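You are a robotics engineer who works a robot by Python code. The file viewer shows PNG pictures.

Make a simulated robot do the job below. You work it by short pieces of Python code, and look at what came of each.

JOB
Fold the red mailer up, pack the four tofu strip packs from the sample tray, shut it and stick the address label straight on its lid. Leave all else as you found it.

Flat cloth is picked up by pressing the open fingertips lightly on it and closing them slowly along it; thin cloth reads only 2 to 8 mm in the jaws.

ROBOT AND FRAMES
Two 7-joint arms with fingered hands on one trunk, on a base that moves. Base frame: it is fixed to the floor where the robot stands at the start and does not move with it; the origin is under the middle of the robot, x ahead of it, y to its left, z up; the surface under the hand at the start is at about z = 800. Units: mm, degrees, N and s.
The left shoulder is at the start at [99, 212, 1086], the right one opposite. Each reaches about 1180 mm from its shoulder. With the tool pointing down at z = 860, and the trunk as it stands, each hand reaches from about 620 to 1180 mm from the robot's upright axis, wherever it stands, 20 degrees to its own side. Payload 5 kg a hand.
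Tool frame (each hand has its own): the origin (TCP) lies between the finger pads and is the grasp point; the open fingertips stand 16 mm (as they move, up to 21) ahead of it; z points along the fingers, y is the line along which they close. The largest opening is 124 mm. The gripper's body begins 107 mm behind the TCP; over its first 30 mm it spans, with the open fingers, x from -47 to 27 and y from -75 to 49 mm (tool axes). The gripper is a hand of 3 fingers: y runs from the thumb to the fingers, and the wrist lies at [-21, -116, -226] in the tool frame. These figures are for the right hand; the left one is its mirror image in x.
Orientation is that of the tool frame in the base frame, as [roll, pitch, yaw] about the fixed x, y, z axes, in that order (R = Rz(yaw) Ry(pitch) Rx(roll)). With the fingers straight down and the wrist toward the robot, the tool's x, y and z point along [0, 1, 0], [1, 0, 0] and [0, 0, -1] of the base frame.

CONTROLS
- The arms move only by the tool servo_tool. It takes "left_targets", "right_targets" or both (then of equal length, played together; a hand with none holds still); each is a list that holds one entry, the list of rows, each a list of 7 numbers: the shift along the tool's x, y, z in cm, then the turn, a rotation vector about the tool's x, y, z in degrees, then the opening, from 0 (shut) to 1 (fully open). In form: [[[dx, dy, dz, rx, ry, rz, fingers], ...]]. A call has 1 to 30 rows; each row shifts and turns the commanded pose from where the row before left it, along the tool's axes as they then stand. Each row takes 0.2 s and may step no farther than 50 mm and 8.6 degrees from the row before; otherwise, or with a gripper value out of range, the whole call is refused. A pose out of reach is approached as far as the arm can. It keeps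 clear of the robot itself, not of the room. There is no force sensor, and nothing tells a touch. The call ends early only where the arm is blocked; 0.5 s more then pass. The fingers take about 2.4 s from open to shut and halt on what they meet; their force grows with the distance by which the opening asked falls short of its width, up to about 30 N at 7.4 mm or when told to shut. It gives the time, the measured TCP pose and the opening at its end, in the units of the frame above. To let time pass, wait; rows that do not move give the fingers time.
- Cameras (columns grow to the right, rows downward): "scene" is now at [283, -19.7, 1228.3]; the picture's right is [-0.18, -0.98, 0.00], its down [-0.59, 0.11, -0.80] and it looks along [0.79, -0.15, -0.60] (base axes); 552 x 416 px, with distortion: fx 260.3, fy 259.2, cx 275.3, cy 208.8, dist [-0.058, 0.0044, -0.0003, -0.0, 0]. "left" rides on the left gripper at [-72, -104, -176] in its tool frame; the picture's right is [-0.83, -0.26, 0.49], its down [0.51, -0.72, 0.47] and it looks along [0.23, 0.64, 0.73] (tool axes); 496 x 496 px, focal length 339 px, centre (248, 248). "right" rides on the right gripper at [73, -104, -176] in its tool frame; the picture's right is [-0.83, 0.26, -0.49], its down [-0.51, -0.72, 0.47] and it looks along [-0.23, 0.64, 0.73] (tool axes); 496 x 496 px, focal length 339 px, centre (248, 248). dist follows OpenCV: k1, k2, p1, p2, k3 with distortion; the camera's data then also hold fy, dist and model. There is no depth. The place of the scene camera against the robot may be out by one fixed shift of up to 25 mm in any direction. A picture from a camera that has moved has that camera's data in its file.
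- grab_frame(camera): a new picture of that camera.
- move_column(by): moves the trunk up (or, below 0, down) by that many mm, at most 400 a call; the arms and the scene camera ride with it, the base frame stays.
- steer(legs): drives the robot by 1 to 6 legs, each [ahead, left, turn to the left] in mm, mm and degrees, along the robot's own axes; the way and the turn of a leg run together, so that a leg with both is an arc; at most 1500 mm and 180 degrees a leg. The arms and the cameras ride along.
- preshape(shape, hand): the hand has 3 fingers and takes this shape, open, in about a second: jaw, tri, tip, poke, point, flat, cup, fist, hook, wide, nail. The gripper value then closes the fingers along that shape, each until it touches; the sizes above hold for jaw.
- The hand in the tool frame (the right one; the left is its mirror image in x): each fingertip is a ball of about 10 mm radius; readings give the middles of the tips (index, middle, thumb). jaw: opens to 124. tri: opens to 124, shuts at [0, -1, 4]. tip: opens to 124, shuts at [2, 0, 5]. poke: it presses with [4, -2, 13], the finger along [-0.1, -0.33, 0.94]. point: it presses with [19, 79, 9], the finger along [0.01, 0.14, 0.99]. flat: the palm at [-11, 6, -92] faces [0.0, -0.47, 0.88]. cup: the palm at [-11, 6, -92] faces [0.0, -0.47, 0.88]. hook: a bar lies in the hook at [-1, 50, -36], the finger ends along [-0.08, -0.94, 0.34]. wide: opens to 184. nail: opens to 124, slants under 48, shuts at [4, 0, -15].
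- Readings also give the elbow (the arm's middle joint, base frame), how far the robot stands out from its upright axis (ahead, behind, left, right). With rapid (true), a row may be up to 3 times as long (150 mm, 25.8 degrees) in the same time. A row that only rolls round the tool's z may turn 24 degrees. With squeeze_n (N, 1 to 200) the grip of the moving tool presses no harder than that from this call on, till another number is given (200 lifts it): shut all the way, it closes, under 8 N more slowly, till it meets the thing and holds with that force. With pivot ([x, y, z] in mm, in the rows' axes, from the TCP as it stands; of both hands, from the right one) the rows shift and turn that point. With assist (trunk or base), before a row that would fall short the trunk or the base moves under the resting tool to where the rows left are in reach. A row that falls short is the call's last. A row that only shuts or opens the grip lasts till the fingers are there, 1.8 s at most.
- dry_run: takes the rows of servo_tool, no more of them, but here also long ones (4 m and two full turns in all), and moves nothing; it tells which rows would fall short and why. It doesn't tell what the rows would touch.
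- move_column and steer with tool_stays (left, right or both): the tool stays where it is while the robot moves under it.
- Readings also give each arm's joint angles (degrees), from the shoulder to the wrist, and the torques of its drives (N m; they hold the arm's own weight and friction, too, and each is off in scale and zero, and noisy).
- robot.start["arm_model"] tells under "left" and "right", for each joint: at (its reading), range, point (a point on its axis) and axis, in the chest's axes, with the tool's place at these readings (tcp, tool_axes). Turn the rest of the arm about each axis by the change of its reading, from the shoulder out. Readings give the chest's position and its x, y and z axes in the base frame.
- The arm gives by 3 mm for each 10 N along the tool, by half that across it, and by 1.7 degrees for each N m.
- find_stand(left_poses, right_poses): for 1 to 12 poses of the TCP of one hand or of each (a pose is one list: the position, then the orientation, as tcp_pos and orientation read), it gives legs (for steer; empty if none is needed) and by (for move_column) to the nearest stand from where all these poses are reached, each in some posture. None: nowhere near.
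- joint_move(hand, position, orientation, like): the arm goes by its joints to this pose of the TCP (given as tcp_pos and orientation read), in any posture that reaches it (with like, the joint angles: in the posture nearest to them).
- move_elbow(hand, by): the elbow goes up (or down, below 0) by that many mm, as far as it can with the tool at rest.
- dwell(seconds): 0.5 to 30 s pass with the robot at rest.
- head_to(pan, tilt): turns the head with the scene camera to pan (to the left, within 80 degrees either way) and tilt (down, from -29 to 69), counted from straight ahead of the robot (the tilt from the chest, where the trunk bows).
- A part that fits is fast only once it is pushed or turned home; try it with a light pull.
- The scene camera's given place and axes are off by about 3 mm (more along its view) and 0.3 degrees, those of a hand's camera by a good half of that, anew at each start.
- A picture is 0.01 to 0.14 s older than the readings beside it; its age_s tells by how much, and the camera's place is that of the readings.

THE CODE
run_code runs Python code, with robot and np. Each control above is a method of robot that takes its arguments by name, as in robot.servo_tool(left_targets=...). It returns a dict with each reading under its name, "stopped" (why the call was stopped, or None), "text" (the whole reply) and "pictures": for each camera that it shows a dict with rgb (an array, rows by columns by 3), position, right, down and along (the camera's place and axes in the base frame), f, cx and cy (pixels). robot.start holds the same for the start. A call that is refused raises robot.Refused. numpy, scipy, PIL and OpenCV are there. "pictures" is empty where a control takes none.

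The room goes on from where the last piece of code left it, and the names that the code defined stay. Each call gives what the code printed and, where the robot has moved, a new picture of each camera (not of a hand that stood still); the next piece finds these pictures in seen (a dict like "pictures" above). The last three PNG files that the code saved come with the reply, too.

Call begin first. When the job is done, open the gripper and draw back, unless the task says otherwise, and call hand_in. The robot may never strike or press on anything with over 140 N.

Request:
begin()

```text
The code runs in /workdir/runs/start0.
clock: 0.0
left_tcp_pos: [792.0, 187.4, 1083.0]
left_orientation: [-180.0, -0.1, 90.0]
left_gripper_width: 123.6
left_shape: jaw
left_fingertips: [[-9.8, 71.3, 3.9], [16.4, 71.4, 5.1], [0.6, -72.4, 1.5]]
left_joint angles: [106.5, 31.1, -31.2, 104.7, 46.1, -114.9, 38.2]
left_joint torques: [39.14, 6.75, 10.99, 3.83, -0.16, 1.04, 0.34]
left_elbow: [504.7, 441.3, 976.4]
right_tcp_pos: [607.1, -334.3, 1036.9]
right_orientation: [180.0, 0.0, 90.0]
right_gripper_width: 123.4
right_shape: jaw
right_fingertips: [[9.4, 70.5, 3.7], [-16.3, 72.5, 5.6], [0.1, -71.1, 1.2]]
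right_joint angles: [92.0, 67.0, -22.5, 130.2, -108.3, 102.2, -133.6]
right_joint torques: [27.09, 19.18, 16.64, -2.22, -1.16, -0.78, 0.28]
right_elbow: [283.0, -647.1, 1002.2]
trunk travel left (down, up): [-275.0, 288.0]
robot x, y, heading: [1.8, 1.5, -0.0]
stands out: [888.0, 297.0, 536.0, 742.0]
chest position: [82.4, -0.1, 1097.7]
chest axes: [[0.8074, 0.0, -0.59], [0.0, 1.0, 0.0], [0.59, 0.0, 0.8074]]
head pan, tilt: [-10.6, 36.8]
at 0 s; pictures: scene, right, left
```

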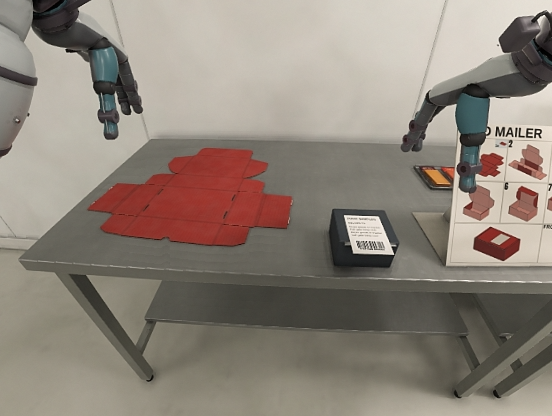

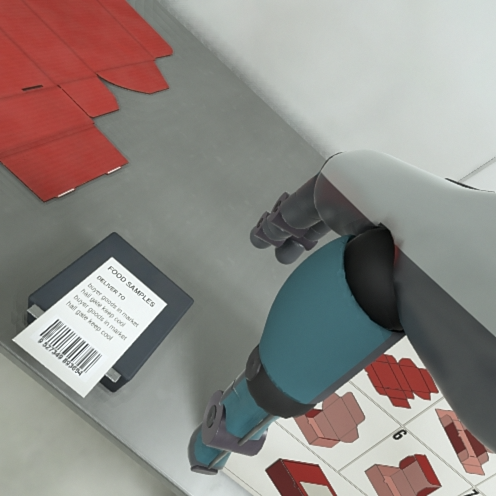

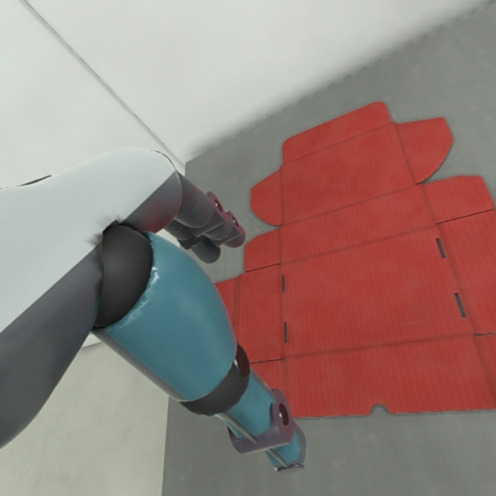

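```python
import numpy as np, cv2
from PIL import Image
print(robot.start.keys())
for k,v in robot.start.items():
    if k not in ('pictures','text'): print(k, v)
for k,p in robot.start['pictures'].items():
    print(k, {a:(b if a!='rgb' else b.shape) for a,b in p.items()})
def save(p,name,s=2,crop=None):
    im=p['rgb'] if isinstance(p,dict) else p
    if crop: im=im[crop[1]:crop[3],crop[0]:crop[2]]
    Image.fromarray(cv2.resize(im,None,fx=s,fy=s,interpolation=cv2.INTER_CUBIC)).save(name)
save(robot.start['pictures']['scene'],'a.png',2.5)
```

```text
dict_keys(['stopped', 'text', 'clock', 'left_tcp_pos', 'left_orientation', 'left_gripper_width', 'left_shape', 'left_fingertips', 'left_joint angles', 'left_joint torques', 'left_elbow', 'right_tcp_pos', 'right_orientation', 'right_gripper_width', 'right_shape', 'right_fingertips', 'right_joint angles', 'right_joint torques', 'right_elbow', 'trunk travel left (down, up)', 'robot x, y, heading', 'stands out', 'chest position', 'chest axes', 'head pan, tilt', 'pictures', 'arm_model'])
stopped None
clock 0.0
left_tcp_pos [792.0, 187.4, 1083.0]
left_orientation [-180.0, -0.1, 90.0]
left_gripper_width 123.6
left_shape jaw
left_fingertips [[-9.8, 71.3, 3.9], [16.4, 71.4, 5.1], [0.6, -72.4, 1.5]]
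left_joint angles [106.5, 31.1, -31.2, 104.7, 46.1, -114.9, 38.2]
left_joint torques [39.14, 6.75, 10.99, 3.83, -0.16, 1.04, 0.34]
left_elbow [504.7, 441.3, 976.4]
right_tcp_pos [607.1, -334.3, 1036.9]
right_orientation [180.0, 0.0, 90.0]
right_gripper_width 123.4
right_shape jaw
right_fingertips [[9.4, 70.5, 3.7], [-16.3, 72.5, 5.6], [0.1, -71.1, 1.2]]
right_joint angles [92.0, 67.0, -22.5, 130.2, -108.3, 102.2, -133.6]
right_joint torques [27.09, 19.18, 16.64, -2.22, -1.16, -0.78, 0.28]
right_elbow [283.0, -647.1, 1002.2]
trunk travel left (down, up) [-275.0, 288.0]
robot x, y, heading [1.8, 1.5, -0.0]
stands out [888.0, 297.0, 536.0, 742.0]
chest position [82.4, -0.1, 1097.7]
chest axes [[0.8074, 0.0, -0.59], [0.0, 1.0, 0.0], [0.59, 0.0, 0.8074]]
head pan, tilt [-10.6, 36.8]
arm_model {'left': {'at': [106.51, 31.05, -31.23, 104.73, 46.08, -114.87, 38.18], 'range': [[-66.0, 170.0], [-23.0, 147.0], [-147.0, 147.0], [2.0, 144.0], [-164.0, 164.0], [-115.0, 115.0], [-172.0, 172.0]], 'point': [[20.0, 127.9, 0.0], [20.0, 211.7, 0.0], [137.9, 285.8, 34.9], [413.4, 442.6, 148.7], [414.4, 377.2, 279.0], [355.6, 208.8, 520.5], [408.2, 208.8, 504.6]], 'axis': [[0.0, -1.0, 0.0], [-0.2842, 0.0, 0.9588], [-0.8213, -0.5158, -0.2435], [0.5703, -0.7325, -0.3718], [0.1959, 0.5608, -0.8044], [-0.1791, -0.7861, -0.5916], [-0.9571, 0.0, 0.2897]], 'slides': [False, False, False, False, False, False, False], 'tcp': [582.1, 187.4, 406.8], 'tool_axes': [[0.0, 1.0, -0.0001], [0.8074, 0.0, 0.59], [0.59, -0.0001, -0.8074]]}, 'right': {'at': [91.98, 66.98, -22.53, 130.2, -108.27, 102.21, -133.56], 'range': [[-66.0, 170.0], [-23.0, 147.0], [-147.0, 147.0], [2.0, 144.0], [-164.0, 164.0], [-115.0, 115.0], [-172.0, 172.0]], 'point': [[20.0, -128.0, 0.0], [20.0, -211.7, 0.0], [76.1, -343.8, 1.9], [218.5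, -646.7, 40.0], [235.6, -568.3, 161.8], [233.4, -355.6, 373.7], [286.0, -355.6, 357.8]], 'axis': [[0.0, -1.0, 0.0], [0.0345, 0.0, -0.9994], [0.3908, -0.9204, 0.0135], [-0.8629, -0.3612, 0.3536], [-0.0073, 0.7085, 0.7057], [-0.2093, 0.689, -0.6939], [0.9572, -0.0005, -0.2893]], 'slides': [False, False, False, False, False, False, False], 'tcp': [460.0, -334.4, 260.1], 'tool_axes': [[0.0004, 1.0, -0.0003], [0.8071, -0.0001, 0.5904], [0.5904, -0.0005, -0.8071]]}}
scene {'position': array([ 283. ,  -19.7, 1228.3]), 'right': array([-0.1842, -0.9829,  0.    ]), 'down': array([-0.5893,  0.1104, -0.8003]), 'along': array([ 0.7866, -0.1474, -0.5996]), 'f': 260.3, 'cx': 275.3, 'cy': 208.8, 'fy': 259.2, 'dist': array([-0.058 ,  0.0044, -0.0003, -0.    ,  0.    ]), 'model': 'radial', 'age_s': 0.035, 'rgb': (416, 552, 3)}
right {'position': array([ 504.2, -262.5, 1214.7]), 'right': array([ 0.2617, -0.8304,  0.4919]), 'down': array([-0.7209, -0.5071, -0.4725]), 'along': array([ 0.6418, -0.2309, -0.7313]), 'f': 339.4, 'cx': 248.0, 'cy': 248.0, 'age_s': 0.031, 'rgb': (496, 496, 3)}
left {'position': array([ 689.1,  116.8, 1258. ]), 'right': array([-0.2623, -0.8296, -0.4929]), 'down': array([-0.7212,  0.5079, -0.471 ]), 'along': array([ 0.6411,  0.2319, -0.7316]), 'f': 339.4, 'cx': 248.0, 'cy': 248.0, 'age_s': 0.038, 'rgb': (496, 496, 3)}
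at 0 s; pictures: a.png
```

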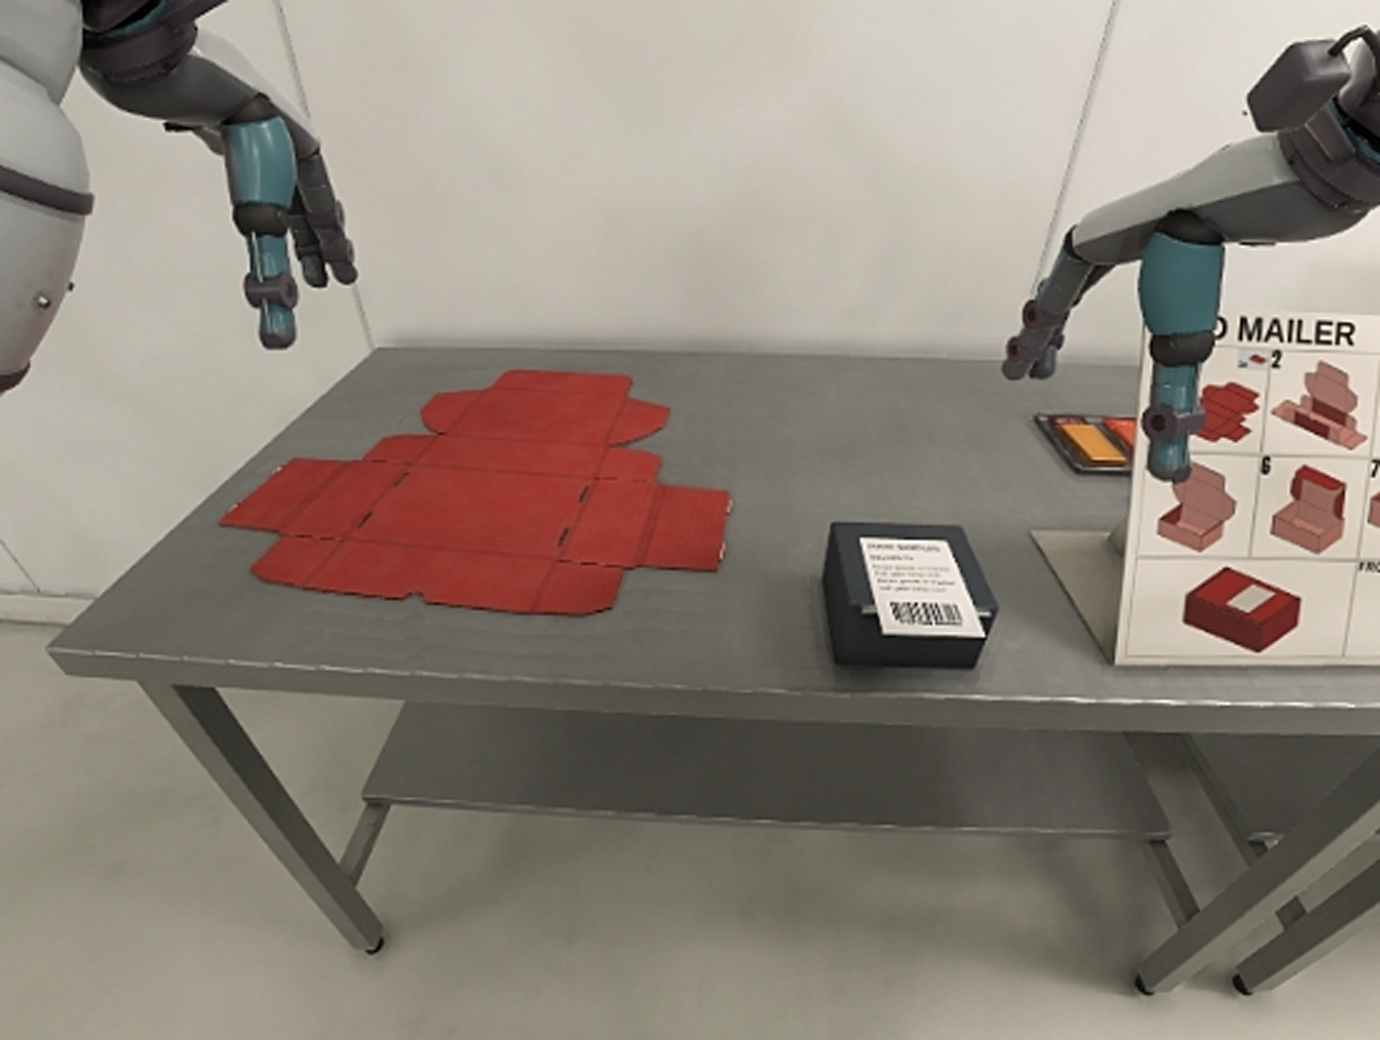

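```python
from scipy.spatial.transform import Rotation as Rot, Slerp
S={'last':robot.start}
def upd(r):
    S['last']=r; return r
def rpy(o): return Rot.from_euler('xyz',o,degrees=True).as_matrix()
def torpy(R): return Rot.from_matrix(R).as_euler('xyz',degrees=True)
def pose(h):
    r=S['last']; return np.array(r[h+'_tcp_pos'],float), rpy(r[h+'_orientation'])
G={'left':1.0,'right':1.0}
def st(r=None,hs=('left','right')):
    r=r or S['last']
    for h in hs: print(h, r[h+'_tcp_pos'], r[h+'_orientation'], 'w',r[h+'_gripper_width'], r[h+'_shape'], 'q',r[h+'_joint angles'],'el',r[h+'_elbow'])
    print('t',r['clock'],'stopped',r['stopped'])
def interp(p0,R0,p1,R1,n):
    rv=Rot.from_matrix(R0.T@R1).as_rotvec()
    return [(p0+(p1-p0)*i/n, R0@Rot.from_rotvec(rv*i/n).as_matrix()) for i in range(1,n+1)]
def nsteps(p0,R0,p1,R1,v=40,w=8):
    a=np.degrees(np.linalg.norm(Rot.from_matrix(R0.T@R1).as_rotvec()))
    return max(1,int(np.ceil(max(np.linalg.norm(p1-p0)/v,a/w)-1e-9)))
def torows(p,R,path,g):
    rows=[]
    for i,e in enumerate(path):
        q,Q=e[0],e[1]
        gi=e[2] if len(e)>2 else g
        d=R.T@(q-p)/10; rv=np.degrees(Rot.from_matrix(R.T@Q).as_rotvec())
        rows.append([float(x) for x in (*d,*rv,gi)]); p,R=q,Q
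    return rows
def pix2ray(c,u,v):
    if 'dist' in c:
        K=np.array([[c['f'],0,c['cx']],[0,c['fy'],c['cy']],[0,0,1]])
        x,y=cv2.undistortPoints(np.array([[[u,v]]],float),K,np.array(c['dist']))[0,0]
    else: x,y=(u-c['cx'])/c['f'],(v-c['cy'])/c['f']
    d=c['along']+x*c['right']+y*c['down']; return d/np.linalg.norm(d)
def onz(c,u,v,z=800):
    d=pix2ray(c,u,v); return c['position']+d*(z-c['position'][2])/d[2]
def proj(c,P):
    P=np.atleast_2d(P)-c['position']
    z=P@c['along']; x=P@c['right']/z; y=P@c['down']/z
    if 'dist' in c:
        k1,k2,p1,p2,k3=c['dist']; r2=x*x+y*y; f=1+k1*r2+k2*r2*r2
        x,y=x*f+2*p1*x*y+p2*(r2+2*x*x), y*f+p1*(r2+2*y*y)+2*p2*x*y
        return np.stack([c['cx']+c['f']*x,c['cy']+c['fy']*y],1)
    return np.stack([c['cx']+c['f']*x,c['cy']+c['f']*y],1)
def tri(obs):
    A=np.zeros((3,3));b=np.zeros(3)
    for c,u,v in obs:
        d=pix2ray(c,u,v);M=np.eye(3)-np.outer(d,d);A+=M;b+=M@c['position']
    P=np.linalg.solve(A,b)
    return P,[float(np.linalg.norm(np.cross(pix2ray(c,u,v),P-c['position']))) for c,u,v in obs]
P0=robot.start['pictures']
sc=P0['scene']
for n,(u,v) in dict(tabFL=(19,260),tabBL=(151,139),tabFR=(551,282),bFL=(145,209),bFR=(223,220),bBL=(164,188),bBR=(237,193),lid1=(202,148),lid2=(253,151),tray=(430,188),cardL=(446,266),label=(372,252)).items(): print(n,onz(sc,u,v).round())
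p,R=pose('right')
r=upd(robot.servo_tool(right_targets=[torows(p,R,interp(p,R,p+np.array([-40,-60,170]),R,5),1)]))
st()
r=upd(robot.head_to(pan=-45,tilt=30))
print(r['text'])
```

```text
tabFL [760. 486. 800.]
tabBL [1451.  318.  800.]
tabFR [ 484. -647.  800.]
bFL [911. 231. 800.]
bFR [822.  18. 800.]
bBL [1015.  195.  800.]
bBR [944. -27. 800.]
lid1 [1304.   90.  800.]
lid2 [1234. -109.  800.]
tray [ 863. -624.  800.]
cardL [ 573. -450.  800.]
label [ 644. -310.  800.]
left [792.3, 187.2, 1082.7] [-180.0, -0.1, 90.0] w 123.6 jaw q [105.9, 31.2, -31.4, 104.9, 46.0, -114.5, 38.3] el [503.1, 443.7, 974.8]
right [566.8, -394.2, 1206.0] [180.0, 0.0, 90.0] w 123.8 jaw q [123.5, 72.0, -35.9, 118.5, -92.6, 109.3, -139.5] el [267.6, -658.7, 1111.0]
t 1.7 stopped None
clock: 3.1
left_tcp_pos: [792.0, 187.4, 1083.0]
left_orientation: [-180.0, -0.1, 90.0]
left_gripper_width: 123.6
left_shape: jaw
left_fingertips: [[-9.8, 71.3, 3.9], [16.4, 71.4, 5.1], [0.6, -72.4, 1.5]]
left_joint angles: [105.9, 31.2, -31.4, 104.8, 46.0, -114.5, 38.3]
left_joint torques: [38.66, 5.06, 9.88, 1.58, -0.11, 1.06, 0.22]
left_elbow: [503.1, 443.7, 974.8]
right_tcp_pos: [566.5, -394.1, 1206.3]
right_orientation: [180.0, 0.0, 90.0]
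right_gripper_width: 123.8
right_shape: jaw
right_fingertips: [[9.4, 70.5, 3.7], [-16.3, 72.5, 5.6], [0.1, -71.1, 1.2]]
right_joint angles: [123.5, 72.0, -35.9, 118.5, -92.7, 109.4, -139.5]
right_joint torques: [24.73, 1.16, 14.77, -5.08, -0.88, -0.88, 0.2]
right_elbow: [267.6, -658.7, 1111.0]
trunk travel left (down, up): [-279.0, 284.0]
robot x, y, heading: [1.8, 1.5, -0.0]
stands out: [888.0, 297.0, 538.0, 752.0]
chest position: [82.4, 0.0, 1103.5]
chest axes: [[0.8096, 0.0, -0.587], [0.0, 1.0, 0.0], [0.587, 0.0, 0.8096]]
head pan, tilt: [-44.9, 30.1]
at 3 s; pictures: scene, right
```

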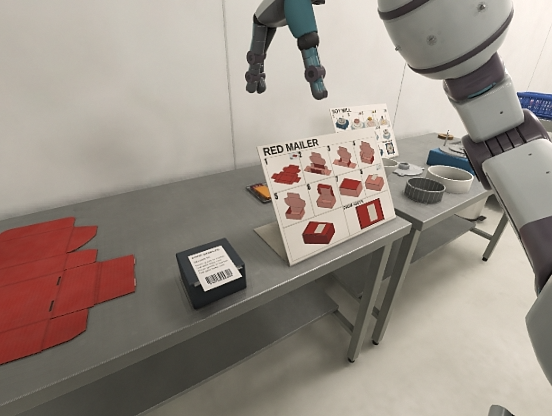

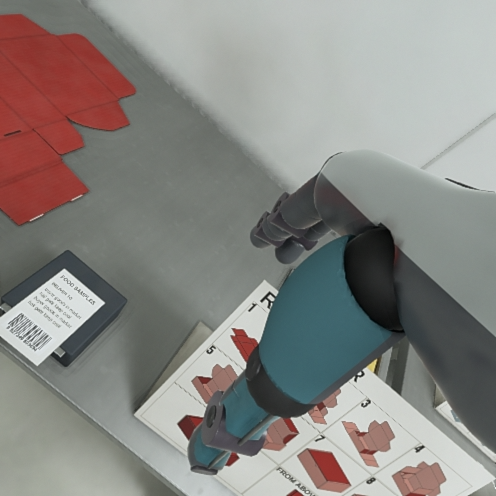

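```python
s2=seen['scene']; r2=seen['right']; r1=P0['right']; l1=P0['left']
save(s2,'a.png',6,(240,100,410,275))
print('card BL',tri([(sc,446,266),(s2,291,265),(r2,135,414)]))
print('card TL',tri([(s2,257,147),(r2,268,280)]))
print('BR',onz(s2,396,213,803))
print('tab corner',tri([(sc,286,228),(r1,45,202),(r2,21,225)]))
print('tab corner2',tri([(sc,292,196.5),(r1,128,163),(r2,89,191)]))
print('lid corner',tri([(sc,252.5,151),(l1,383,102)]))
print('label FR',tri([(sc,394,255),(r1,82,398),(r2,37,365),(s2,241,276)]))
print('label FL',tri([(sc,352.5,253.5),(r1,12,340),(s2,204,291)]))
print('label BL',tri([(sc,344.5,215),(r1,111,257),(r2,64,269),(s2,190,259)]))
print('label BR',tri([(sc,378.5,215.5),(r1,168,302),(r2,104,301),(s2,221,246)]))
```

```text
card BL (array([ 561.03252499, -429.33786822,  822.04385152]), [2.821916181071426, 4.932998111623378, 6.670588861590152])
card TL (array([ 710.51409095, -465.49955436, 1069.87002383]), [5.169620937739409, 5.169620937739265])
BR [ 492.47718353 -885.69126751  803.        ]
tab corner (array([ 743.26319498, -128.14351726,  821.29769438]), [5.201015905898666, 2.525298340026244, 4.56202215772321])
tab corner2 (array([ 864.92860772, -171.44543964,  826.55674992]), [5.8609956086194215, 2.622435056088847, 5.185457388605747])
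lid corner (array([1247.68295658,  -99.81029429,  787.40070504]), [10.576741485470524, 10.57674148547045])
label FR (array([ 555.07359309, -280.277211  ,  894.33730074]), [4.618355929815721, 4.974849525081581, 4.777059645795394, 5.123651099951596])
label FL (array([ 570.72607438, -211.20664479,  894.66958142]), [2.668261175554552, 5.669144482577477, 4.419339458014601])
label BL (array([ 676.44080489, -237.34005942,  893.6518764 ]), [3.3760506162628605, 6.5725217827875255, 7.185946093981056, 10.09062169972544])
label BR (array([ 662.13684456, -306.94854471,  894.52989012]), [4.185166068192274, 5.447083258782033, 6.513313005106361, 7.617738682703071])
at 3 s; pictures: a.png
```

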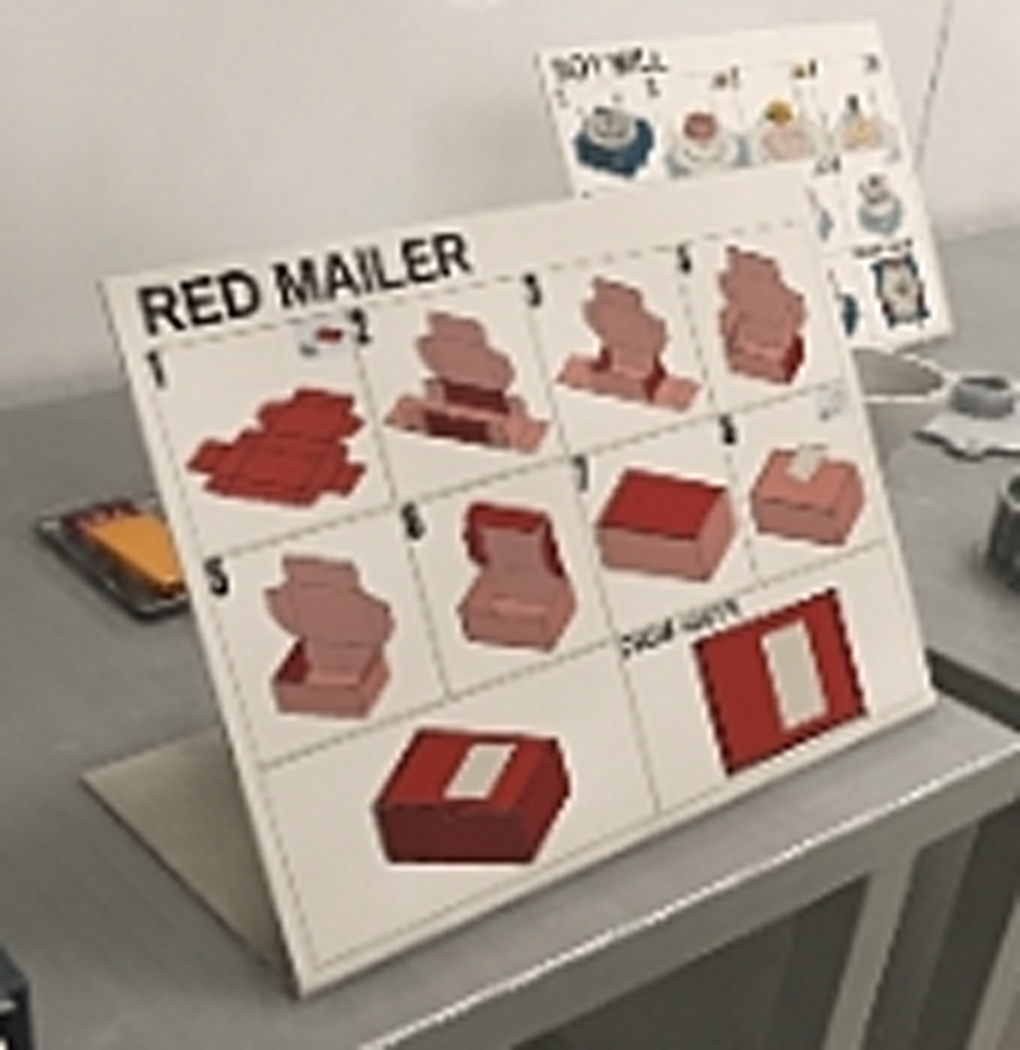

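```python
def play(lp=None,rp=None,**kw):
    """paths: lists of (p,R[,g]); played together"""
    n=max(len(lp or []),len(rp or []))
    out=None
    cur={h:pose(h) for h in ('left','right')}
    for h in cur:
        if h in CMD and np.linalg.norm(CMD[h][0]-cur[h][0])<USE_CMD: cur[h]=CMD[h]
    for i in range(0,n,30):
        a={}
        for h,pa in (('left',lp),('right',rp)):
            if pa:
                pa=list(pa)+[pa[-1]]*(n-len(pa))
                seg=pa[i:i+30]
                a[h+'_targets']=[torows(*cur[h],seg,G[h])]
                cur[h]=(seg[-1][0],seg[-1][1])
                if len(seg[-1])>2: G[h]=seg[-1][2]
        out=upd(robot.servo_tool(**a,**kw))
        if out['stopped']:
            print('STOPPED',out['stopped']); CMD.clear(); return out
        for h,pa in (('left',lp),('right',rp)):
            if pa: CMD[h]=cur[h]
    return out
CMD={}; USE_CMD=8
r=upd(robot.preshape(shape='flat',hand='right'))
print(r['right_fingertips'])
save(robot.grab_frame(camera='right')['pictures']['right'],'a.png',1)
r=upd(robot.preshape(shape='fist',hand='right'))
print(r['right_fingertips'])
```

```text
[[16.4, 116.4, -27.1], [-14.5, 129.0, -21.6], [59.3, 65.8, -55.1]]
[[8.9, -7.4, -65.0], [-14.7, -9.0, -66.1], [26.9, 26.1, -24.2]]
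at 5 s; pictures: scene, right, a.png
```

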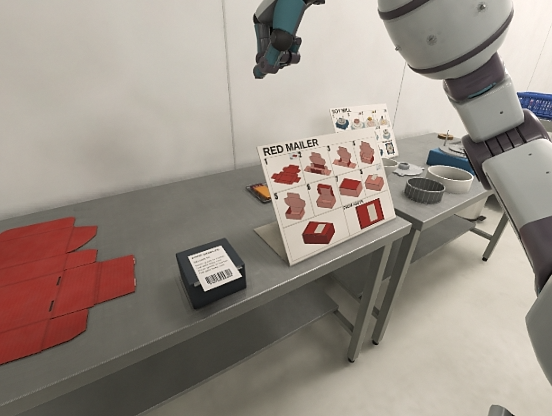

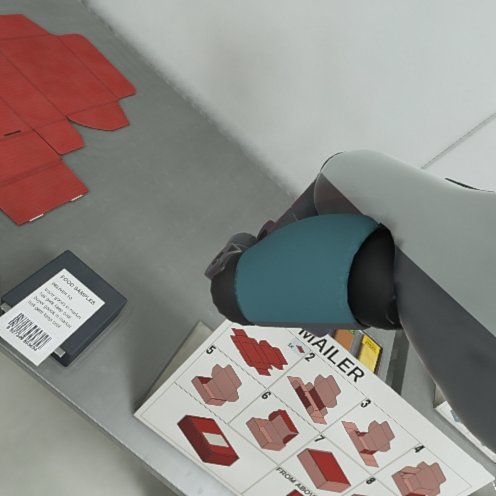

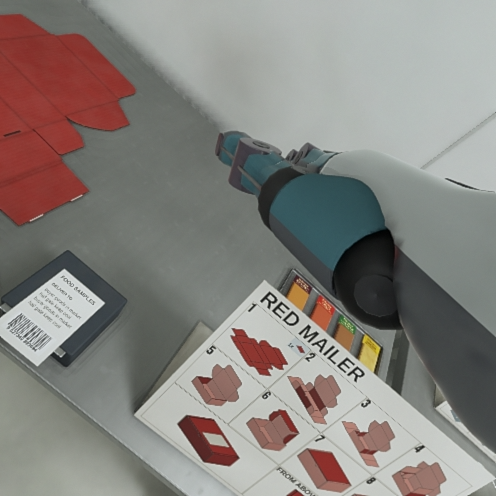

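```python
CAM={'right':(np.array([73,-104,-176.]),np.array([[-0.83,0.26,-0.49],[-0.51,-0.72,0.47],[-0.23,0.64,0.73]]).T),
     'left':(np.array([-72,-104,-176.]),np.array([[-0.83,-0.26,0.49],[0.51,-0.72,0.47],[0.23,0.64,0.73]]).T)}
def look(h,C,T,uv,Rn):
    c,M=CAM[h]
    d=M@np.array([(uv[0]-248)/339.4,(uv[1]-248)/339.4,1]); d/=np.linalg.norm(d)
    a=Rn@d; b=np.array(T,float)-C; b/=np.linalg.norm(b)
    ax=np.cross(a,b); an=np.arctan2(np.linalg.norm(ax),a@b)
    R=Rot.from_rotvec(ax/np.linalg.norm(ax)*an).as_matrix()@Rn
    return np.array(C)-R@c,R
def dry(h,poses):
    p,R=pose(h)
    r=robot.dry_run(**{h+'_targets':[torows(p,R,poses,G[h])]})
    return r['text']
def mv(h,p1,R1=None,g=None,v=40,w=8,**kw):
    p,R=pose(h)
    if h in CMD and np.linalg.norm(CMD[h][0]-p)<USE_CMD: p,R=CMD[h]
    if R1 is None: R1=R
    p1=np.array(p1,float)
    path=interp(p,R,p1,R1,nsteps(p,R,p1,R1,v,w))
    if g is not None: G[h]=g
    return play(**{('lp' if h=='left' else 'rp'):path},**kw)
Rd=rpy([180,0,90])
pp,RR=look('right',np.array([330,-560,1200.]),(595,-640,950),(190,370),Rd)
print(pp,torpy(RR))
print(dry('right',[(pp,RR)]))
```

```text
[ 508.12712138 -620.26638387 1091.55788824] [153.95656323   3.03706893  96.10086407]
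right hand would fall short: row 1 (row 1: joint 7 at its end (1 is at the shoulder); short by 51.0 mm and 5.0 degrees; another posture of the arm reaches the last pose; with assist the robot looks for a place from which the rows are in reach)
right fingertips at the last pose, as now bent (base frame): [[473.0, -612.0, 1146.0], [474.0, -635.0, 1148.0], [519.0, -590.0, 1123.0]]
at 5 s; pictures: scene
```

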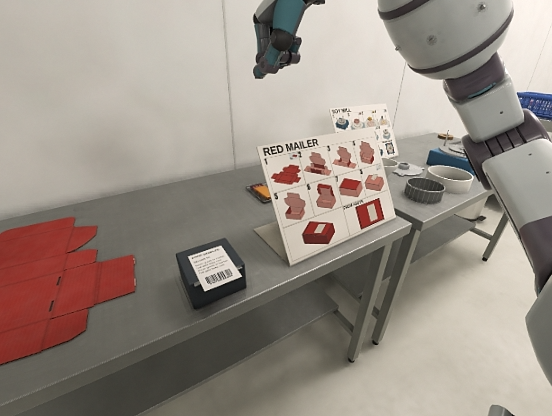

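```python
AM=robot.start['arm_model']
def chest():
    r=S['last']; return np.array(r['chest position']), np.array(r['chest axes']).T
def rodr(ax,a):
    K=np.array([[0,-ax[2],ax[1]],[ax[2],0,-ax[0]],[-ax[1],ax[0],0]]); return np.eye(3)+np.sin(a)*K+(1-np.cos(a))*K@K
for h in AM:
    m=AM[h]; m['_ax']=[np.array(a)/np.linalg.norm(a) for a in m['axis']]; m['_pt']=np.array(m['point']); 
    U,_,V=np.linalg.svd(np.array(m['tool_axes']).T); m['_R']=U@V
def fk(h,q,ch=None,full=False):
    m=AM[h]; cp,cR=ch or chest()
    R=cR.copy(); t=cp.copy(); pts=[];axs=[]
    for i in range(7):
        pts.append(R@m['_pt'][i]+t); axs.append(R@m['_ax'][i])
        Ri=rodr(m['_ax'][i],np.radians(q[i]-m['at'][i])); ti=m['_pt'][i]-Ri@m['_pt'][i]
        t=R@ti+t; R=R@Ri
    p=R@np.array(m['tcp'])+t; Rt=R@m['_R']
    return (p,Rt,np.array(pts),np.array(axs)) if full else (p,Rt)
def ik(h,p,R,q0,ch=None,it=60,marg=3):
    m=AM[h]; rg=np.array(m['range']); q=np.array(q0,float); lo,hi=rg[:,0]+marg,rg[:,1]-marg
    for k in range(it):
        pp,RR,pts,axs=fk(h,q,ch,True)
        e=np.r_[(p-pp)/300,Rot.from_matrix(R@RR.T).as_rotvec()]
        if np.linalg.norm(e)<1e-3: break
        J=np.vstack([np.cross(axs,pp-pts).T/300,axs.T])
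        free=np.ones(7,bool)
        for _ in range(3):
            Jf=J*free
            dq=np.degrees(Jf.T@np.linalg.solve(Jf@Jf.T+1e-3*np.eye(6),e))
            bad=((q<=lo)&(dq<0))|((q>=hi)&(dq>0))
            if not bad.any(): break
            free&=~bad
        s=np.abs(dq).max(); 
        if s>15: dq*=15/s
        q=np.clip(q+dq,lo,hi)
    return q,np.linalg.norm(e[:3])*300,np.degrees(np.linalg.norm(e[3:]))
for h in ('left','right'):
    p,R=fk(h,S['last'][h+'_joint angles']); print(p,torpy(R),S['last'][h+'_tcp_pos'])
for yaw in (80,70,60,45,30):
    pp,RR=look('right',np.array([330,-560,1200.]),(595,-640,950),(190,370),rpy([180,0,yaw]))
    print(yaw,pp.round(),torpy(RR).round(),ik('right',pp,RR,S['last']['right_joint angles']))
    print(dry('right',[(pp,RR)]))
```

```text
[ 793.33634133  187.40821486 1083.62286589] [-1.79906815e+02  3.00062481e-02  9.00680217e+01] [791.9, 187.4, 1083.1]
[ 567.92944519 -395.42607154 1208.93932843] [1.79952213e+02 5.44221782e-02 8.99631958e+01] [566.3, -394.1, 1206.4]
80 [ 505. -626. 1091.] [152.  -3.  90.] (array([ 137.13268496,  119.19118533,  -75.70135438,  124.07927194,
        -88.49978173,   48.3586596 , -169.        ]), np.float64(11.838823055313226), np.float64(2.2039967458028378))
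right hand would fall short: row 1 (row 1: joint 7 at its end (1 is at the shoulder); short by 10.0 mm and 1.0 degrees; another posture of the arm reaches the last pose; with assist the robot looks for a place from which the rows are in reach)
right fingertips at the last pose, as now bent (base frame): [[470.0, -620.0, 1145.0], [467.0, -643.0, 1144.0], [518.0, -601.0, 1125.0]]
70 [ 502. -632. 1089.] [150.  -9.  85.] (array([ 121.20282959,  124.73826163,  -69.95366642,  123.60253506,
        -81.57373246,   34.81121437, -167.09140186]), np.float64(0.0007037145699218686), np.float64(0.00017953619494570273))
every row is in reach
right fingertips at the last pose, as now bent (base frame): [[465.0, -628.0, 1143.0], [461.0, -650.0, 1139.0], [516.0, -612.0, 1126.0]]
60 [ 498. -637. 1086.] [149. -15.  79.] (array([ 121.25052999,  126.48537473,  -71.52693629,  125.01822302,
        -87.18452612,   32.02878843, -154.93912516]), np.float64(0.005176975026584448), np.float64(0.0011063066500585814))
every row is in reach
right fingertips at the last pose, as now bent (base frame): [[460.0, -635.0, 1139.0], [453.0, -656.0, 1133.0], [512.0, -622.0, 1126.0]]
45 [ 491. -644. 1081.] [149. -25.  70.] (array([ 121.53061576,  128.90319041,  -73.9279386 ,  127.56984134,
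        -98.82859076,   29.56606643, -133.09400588]), np.float64(0.008140774666643943), np.float64(0.002422814096775568))
every row is in reach
right fingertips at the last pose, as now bent (base frame): [[450.0, -644.0, 1132.0], [441.0, -662.0, 1122.0], [505.0, -638.0, 1123.0]]
30 [ 483. -648. 1074.] [151. -36.  60.] (array([ 123.49751599,  130.7369094 ,  -76.81804509,  130.60264332,
       -112.47839529,   31.02095376, -109.07840019]), np.float64(0.1042804317742813), np.float64(0.015385972767601185))
every row is in reach
right fingertips at the last pose, as now bent (base frame): [[440.0, -650.0, 1123.0], [428.0, -665.0, 1109.0], [495.0, -652.0, 1117.0]]
at 5 s; pictures: scene
```

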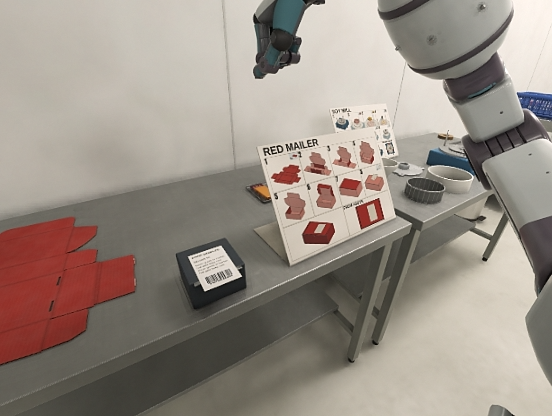

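```python
r=upd(robot.preshape(shape='flat',hand='right'))
pp,RR=look('right',np.array([330,-560,1200.]),(595,-640,950),(190,370),rpy([180,0,60]))
mv('right',pp+[0,0,100],RR); mv('right',pp,RR); st()
c=robot.grab_frame(camera='right')['pictures']['right']; cardpic=c
save(c,'a.png',3,(0,150,450,496))
```

```text
left [791.8, 187.1, 1083.4] [-180.0, -0.1, 90.0] w 123.6 jaw q [106.1, 31.2, -31.4, 104.8, 46.1, -114.6, 38.2] el [501.1, 439.6, 977.0]
right [498.2, -636.0, 1086.5] [148.8, -15.4, 79.4] w 0.0 flat q [126.4, 125.5, -73.5, 125.0, -89.1, 35.4, -154.4] el [-151.8, -621.1, 1098.0]
t 8.8 stopped None
at 9 s; pictures: scene, right, a.png
```

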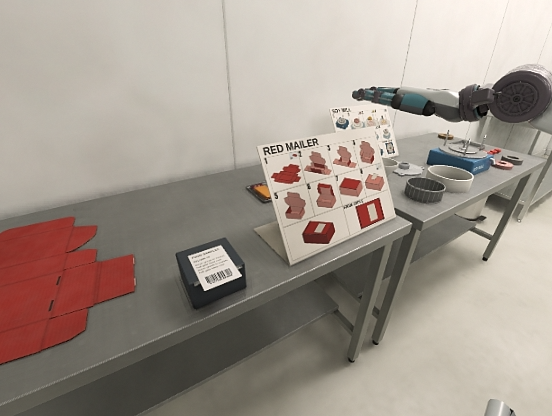

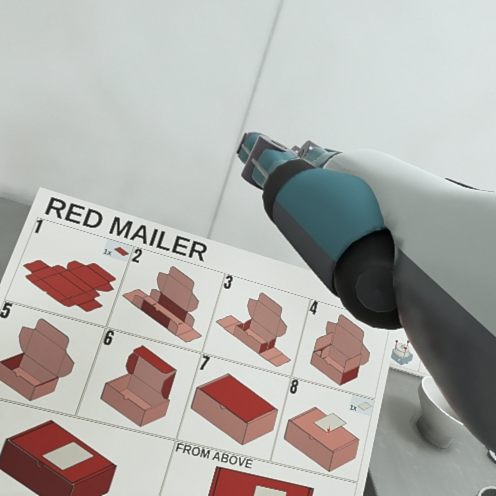

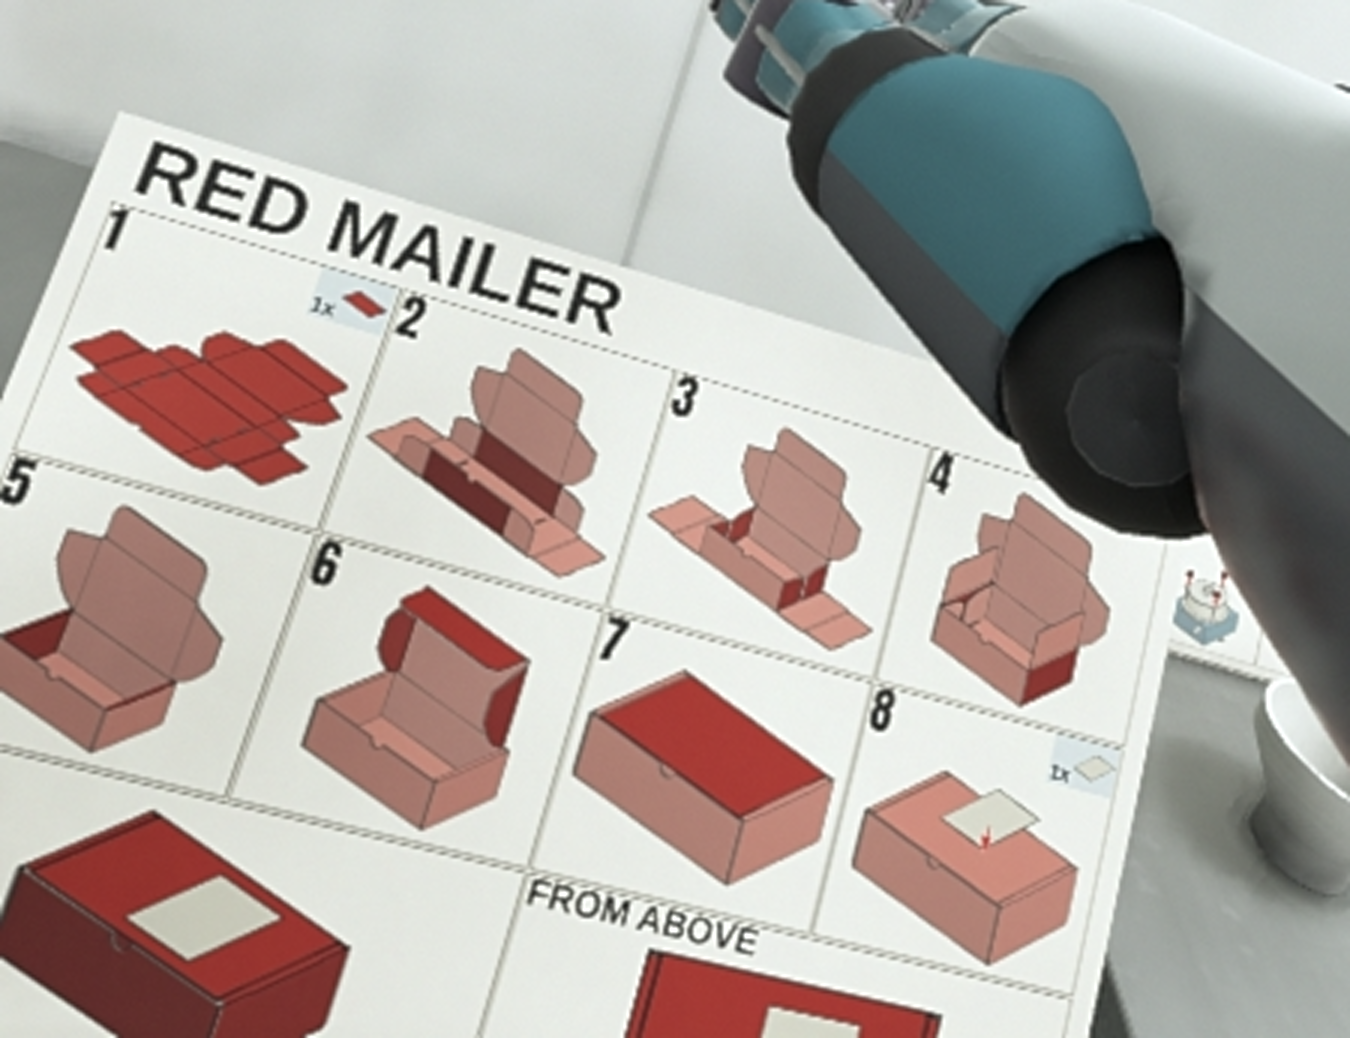

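```python
p,R=pose('right')
pp2,RR2=look('right',np.array([310,-560,1130.]),(560,-640,890),(215,385),RR)
print(pp2,torpy(RR2), 'tips',pp2+RR2@np.array([-14,141,-22]))
print(dry('right',[(pp2,RR2)]))
```

```text
[ 484.03397692 -624.45265463 1017.39880023] [148.21054099 -17.81848939  82.27863739] tips [ 585.69797077 -680.39912909 1101.63314209]
every row is in reach
right fingertips at the last pose, as now bent (base frame): [[568.0, -649.0, 1106.0], [577.0, -680.0, 1097.0], [516.0, -607.0, 1114.0]]
at 9 s; pictures: scene
```

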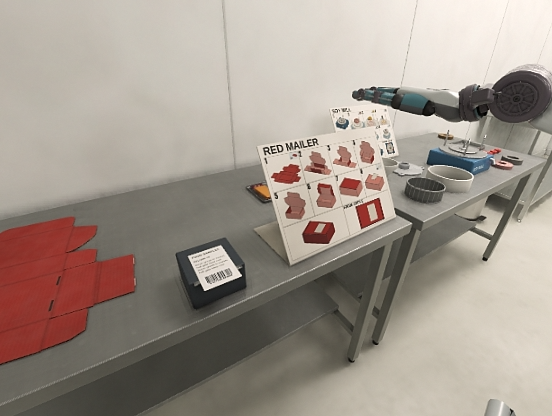

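```python
mv('right',pp2+[-15,0,5],RR2); st()
c=robot.grab_frame(camera='right')['pictures']['right']; cardpic2=c
save(c,'a.png',3,(0,150,450,496))
```

```text
left [792.2, 187.5, 1083.0] [-180.0, -0.1, 90.0] w 123.6 jaw q [106.1, 31.2, -31.4, 104.8, 46.1, -114.6, 38.2] el [501.1, 439.6, 977.0]
right [472.7, -624.8, 1023.4] [148.0, -18.0, 82.1] w 0.0 flat q [129.7, 130.7, -84.3, 127.8, -83.0, 28.1, -164.7] el [-185.9, -597.4, 1073.9]
t 9.7 stopped None
at 10 s; pictures: scene, right, a.png
```

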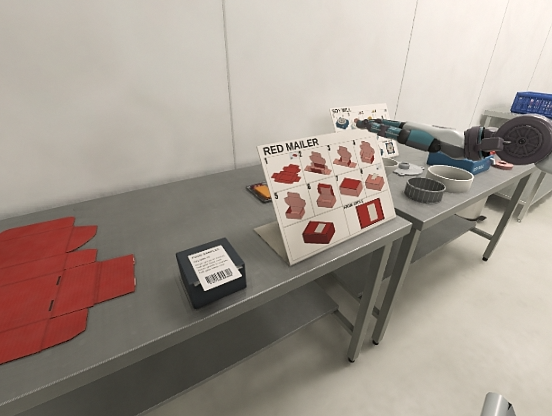

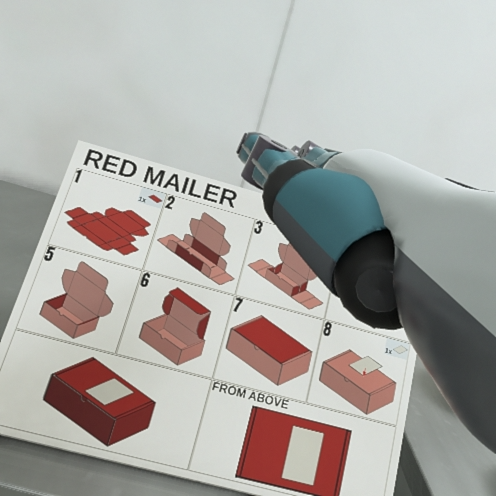

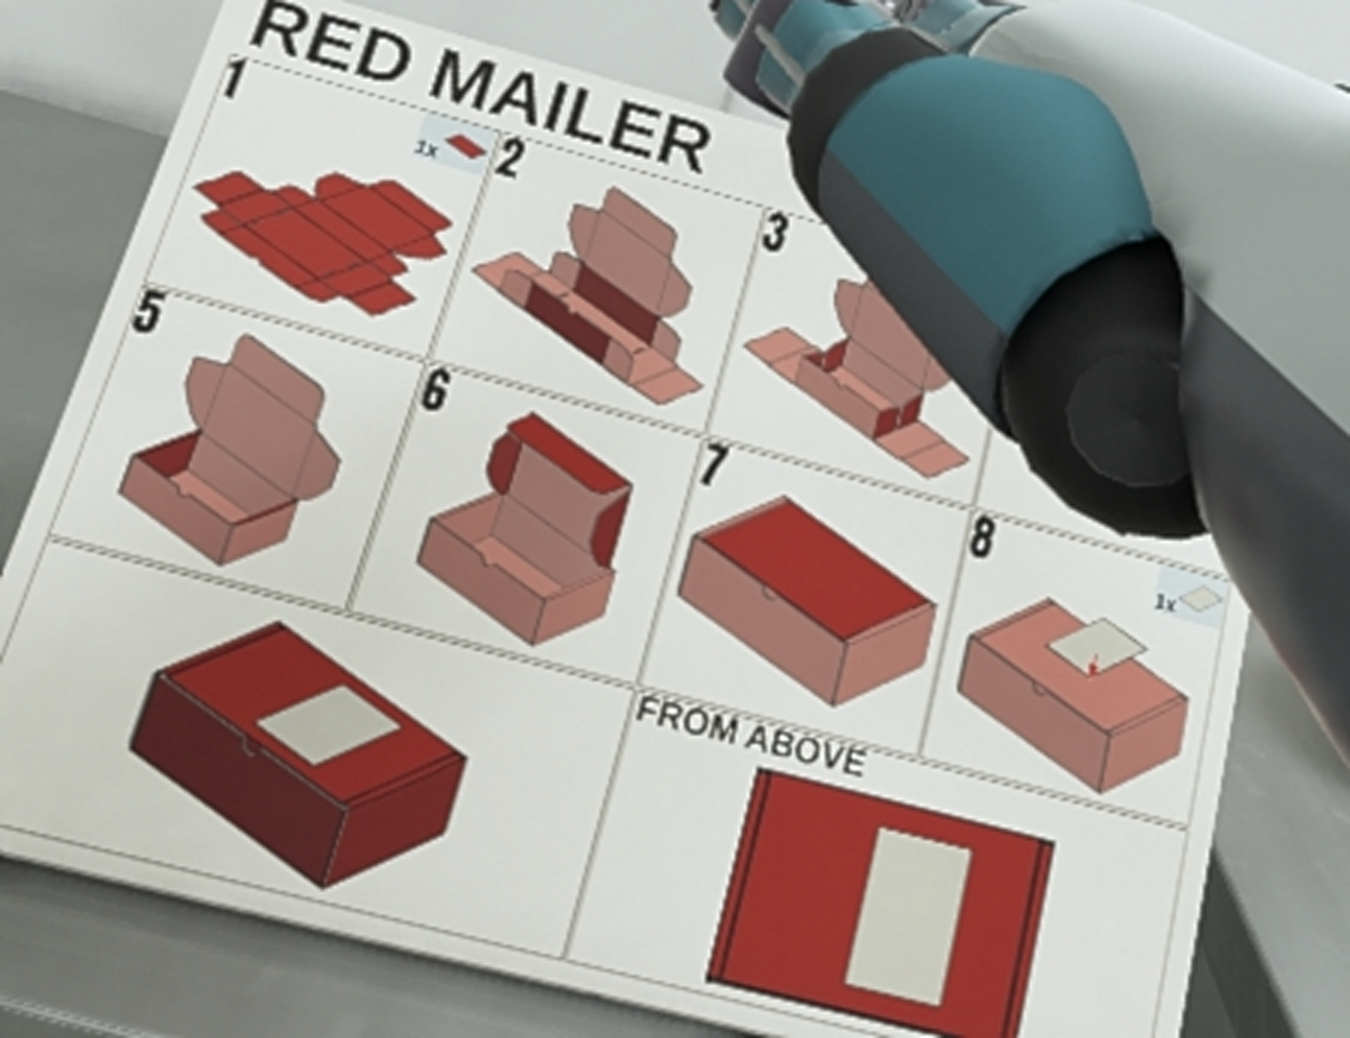

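```python
print('cardTL',tri([(cardpic,40,187),(cardpic2,79,141),(r2,268,280)]))
p,R=pose('right')
mv('right',p+[0,0,170],R)
pp,RR=look('right',np.array([760,-560,1350.]),(850,-690,820),(190,390),rpy([180,0,70]))
print(pp,torpy(RR)); print(dry('right',[(pp,RR)]))
mv('right',pp,RR); st()
c=robot.grab_frame(camera='right')['pictures']['right']; tray1=c
save(c,'a.png',3,(0,200,400,496))
```

```text
cardTL (array([ 715.020114  , -460.53891989, 1066.7152764 ]), [0.7493573974816798, 2.5747522770972098, 3.3139270916495156])
[ 834.30487161 -640.97421895 1162.80234531] [-177.62342497   -6.42404465   71.00758991]
every row is in reach
right fingertips at the last pose, as now bent (base frame): [[952.0, -669.0, 1192.0], [953.0, -702.0, 1182.0], [916.0, -624.0, 1225.0]]
left [793.4, 187.6, 1083.1] [-180.0, -0.1, 90.0] w 123.6 jaw q [105.5, 31.3, -31.5, 104.9, 45.9, -114.2, 38.3] el [502.6, 444.8, 980.7]
right [836.5, -639.2, 1161.6] [-177.1, -6.5, 70.9] w 0.0 flat q [126.6, 58.3, -46.8, 64.1, -116.7, 94.3, -162.6] el [371.6, -603.1, 1123.2]
t 13.7 stopped None
at 14 s; pictures: scene, right, a.png
```

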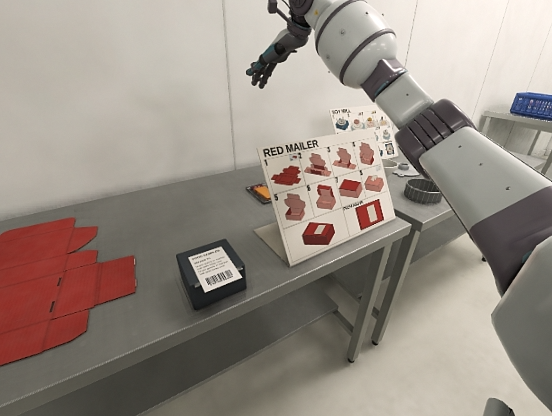

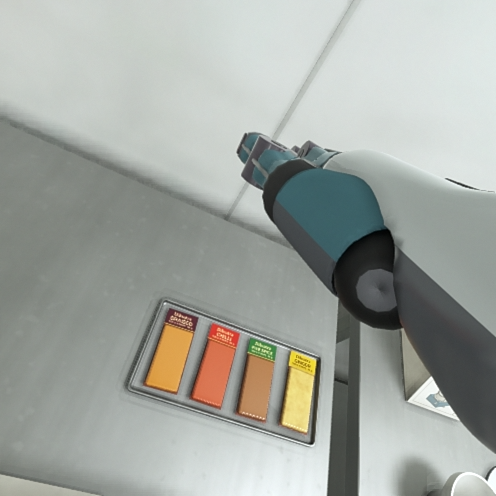

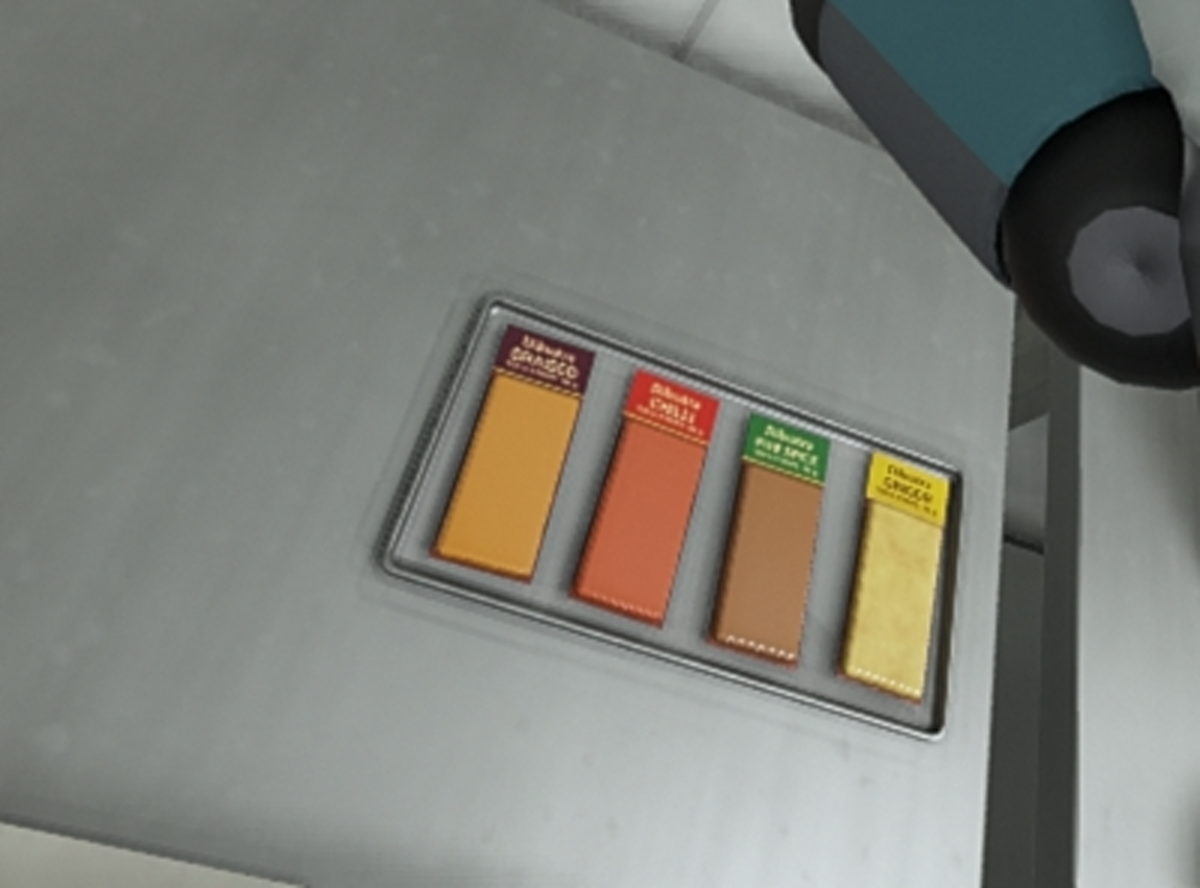

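```python
pp,RR=look('right',np.array([800,-440,1230.]),(850,-690,820),(190,390),rpy([180,0,60]))
print(pp,torpy(RR)); print(dry('right',[(pp,RR)]))
q,e1,e2=ik('right',pp,RR,S['last']['right_joint angles']); print(q,e1,e2, fk('right',q,full=True)[2].round())
```

```text
[ 854.649001   -582.59311714 1075.72203775] [174.55176465   7.56681716  59.02647515]
every row is in reach
right fingertips at the last pose, as now bent (base frame): [[964.0, -626.0, 1117.0], [959.0, -659.0, 1117.0], [938.0, -566.0, 1135.0]]
[ 118.67062344   59.96645433  -54.47113251   83.59809011 -133.72232451
   92.79078644 -141.7689192 ] 0.1518462942607856 0.005313083797385328 [[  98. -126. 1095.]
 [  98. -210. 1095.]
 [ 169. -334. 1086.]
 [ 363. -610. 1083.]
 [ 494. -599. 1146.]
 [ 741. -506. 1290.]
 [ 770. -530. 1250.]]
at 14 s; pictures: scene
```

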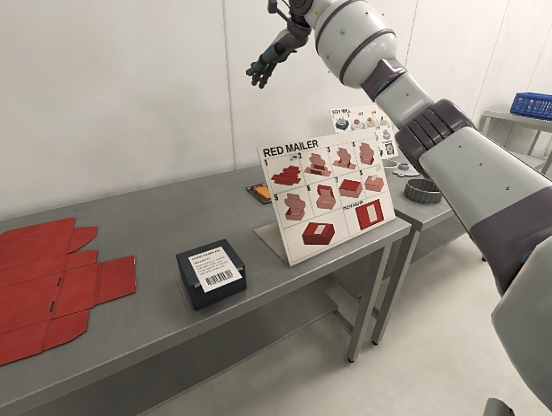

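```python
mv('right',pp,RR); st()
c=robot.grab_frame(camera='right')['pictures']['right']; tray2=c
save(c,'a.png',3,(0,200,400,496))
```

```text
left [793.4, 186.7, 1082.5] [-180.0, -0.1, 90.0] w 123.6 jaw q [106.8, 31.1, -31.4, 104.7, 46.3, -114.9, 38.3] el [506.7, 443.0, 973.0]
right [854.9, -582.0, 1076.4] [174.2, 7.6, 58.9] w 0.0 flat q [120.0, 59.8, -54.7, 83.7, -133.7, 93.3, -141.8] el [366.1, -611.1, 1076.0]
t 14.9 stopped None
at 15 s; pictures: scene, right, a.png
```

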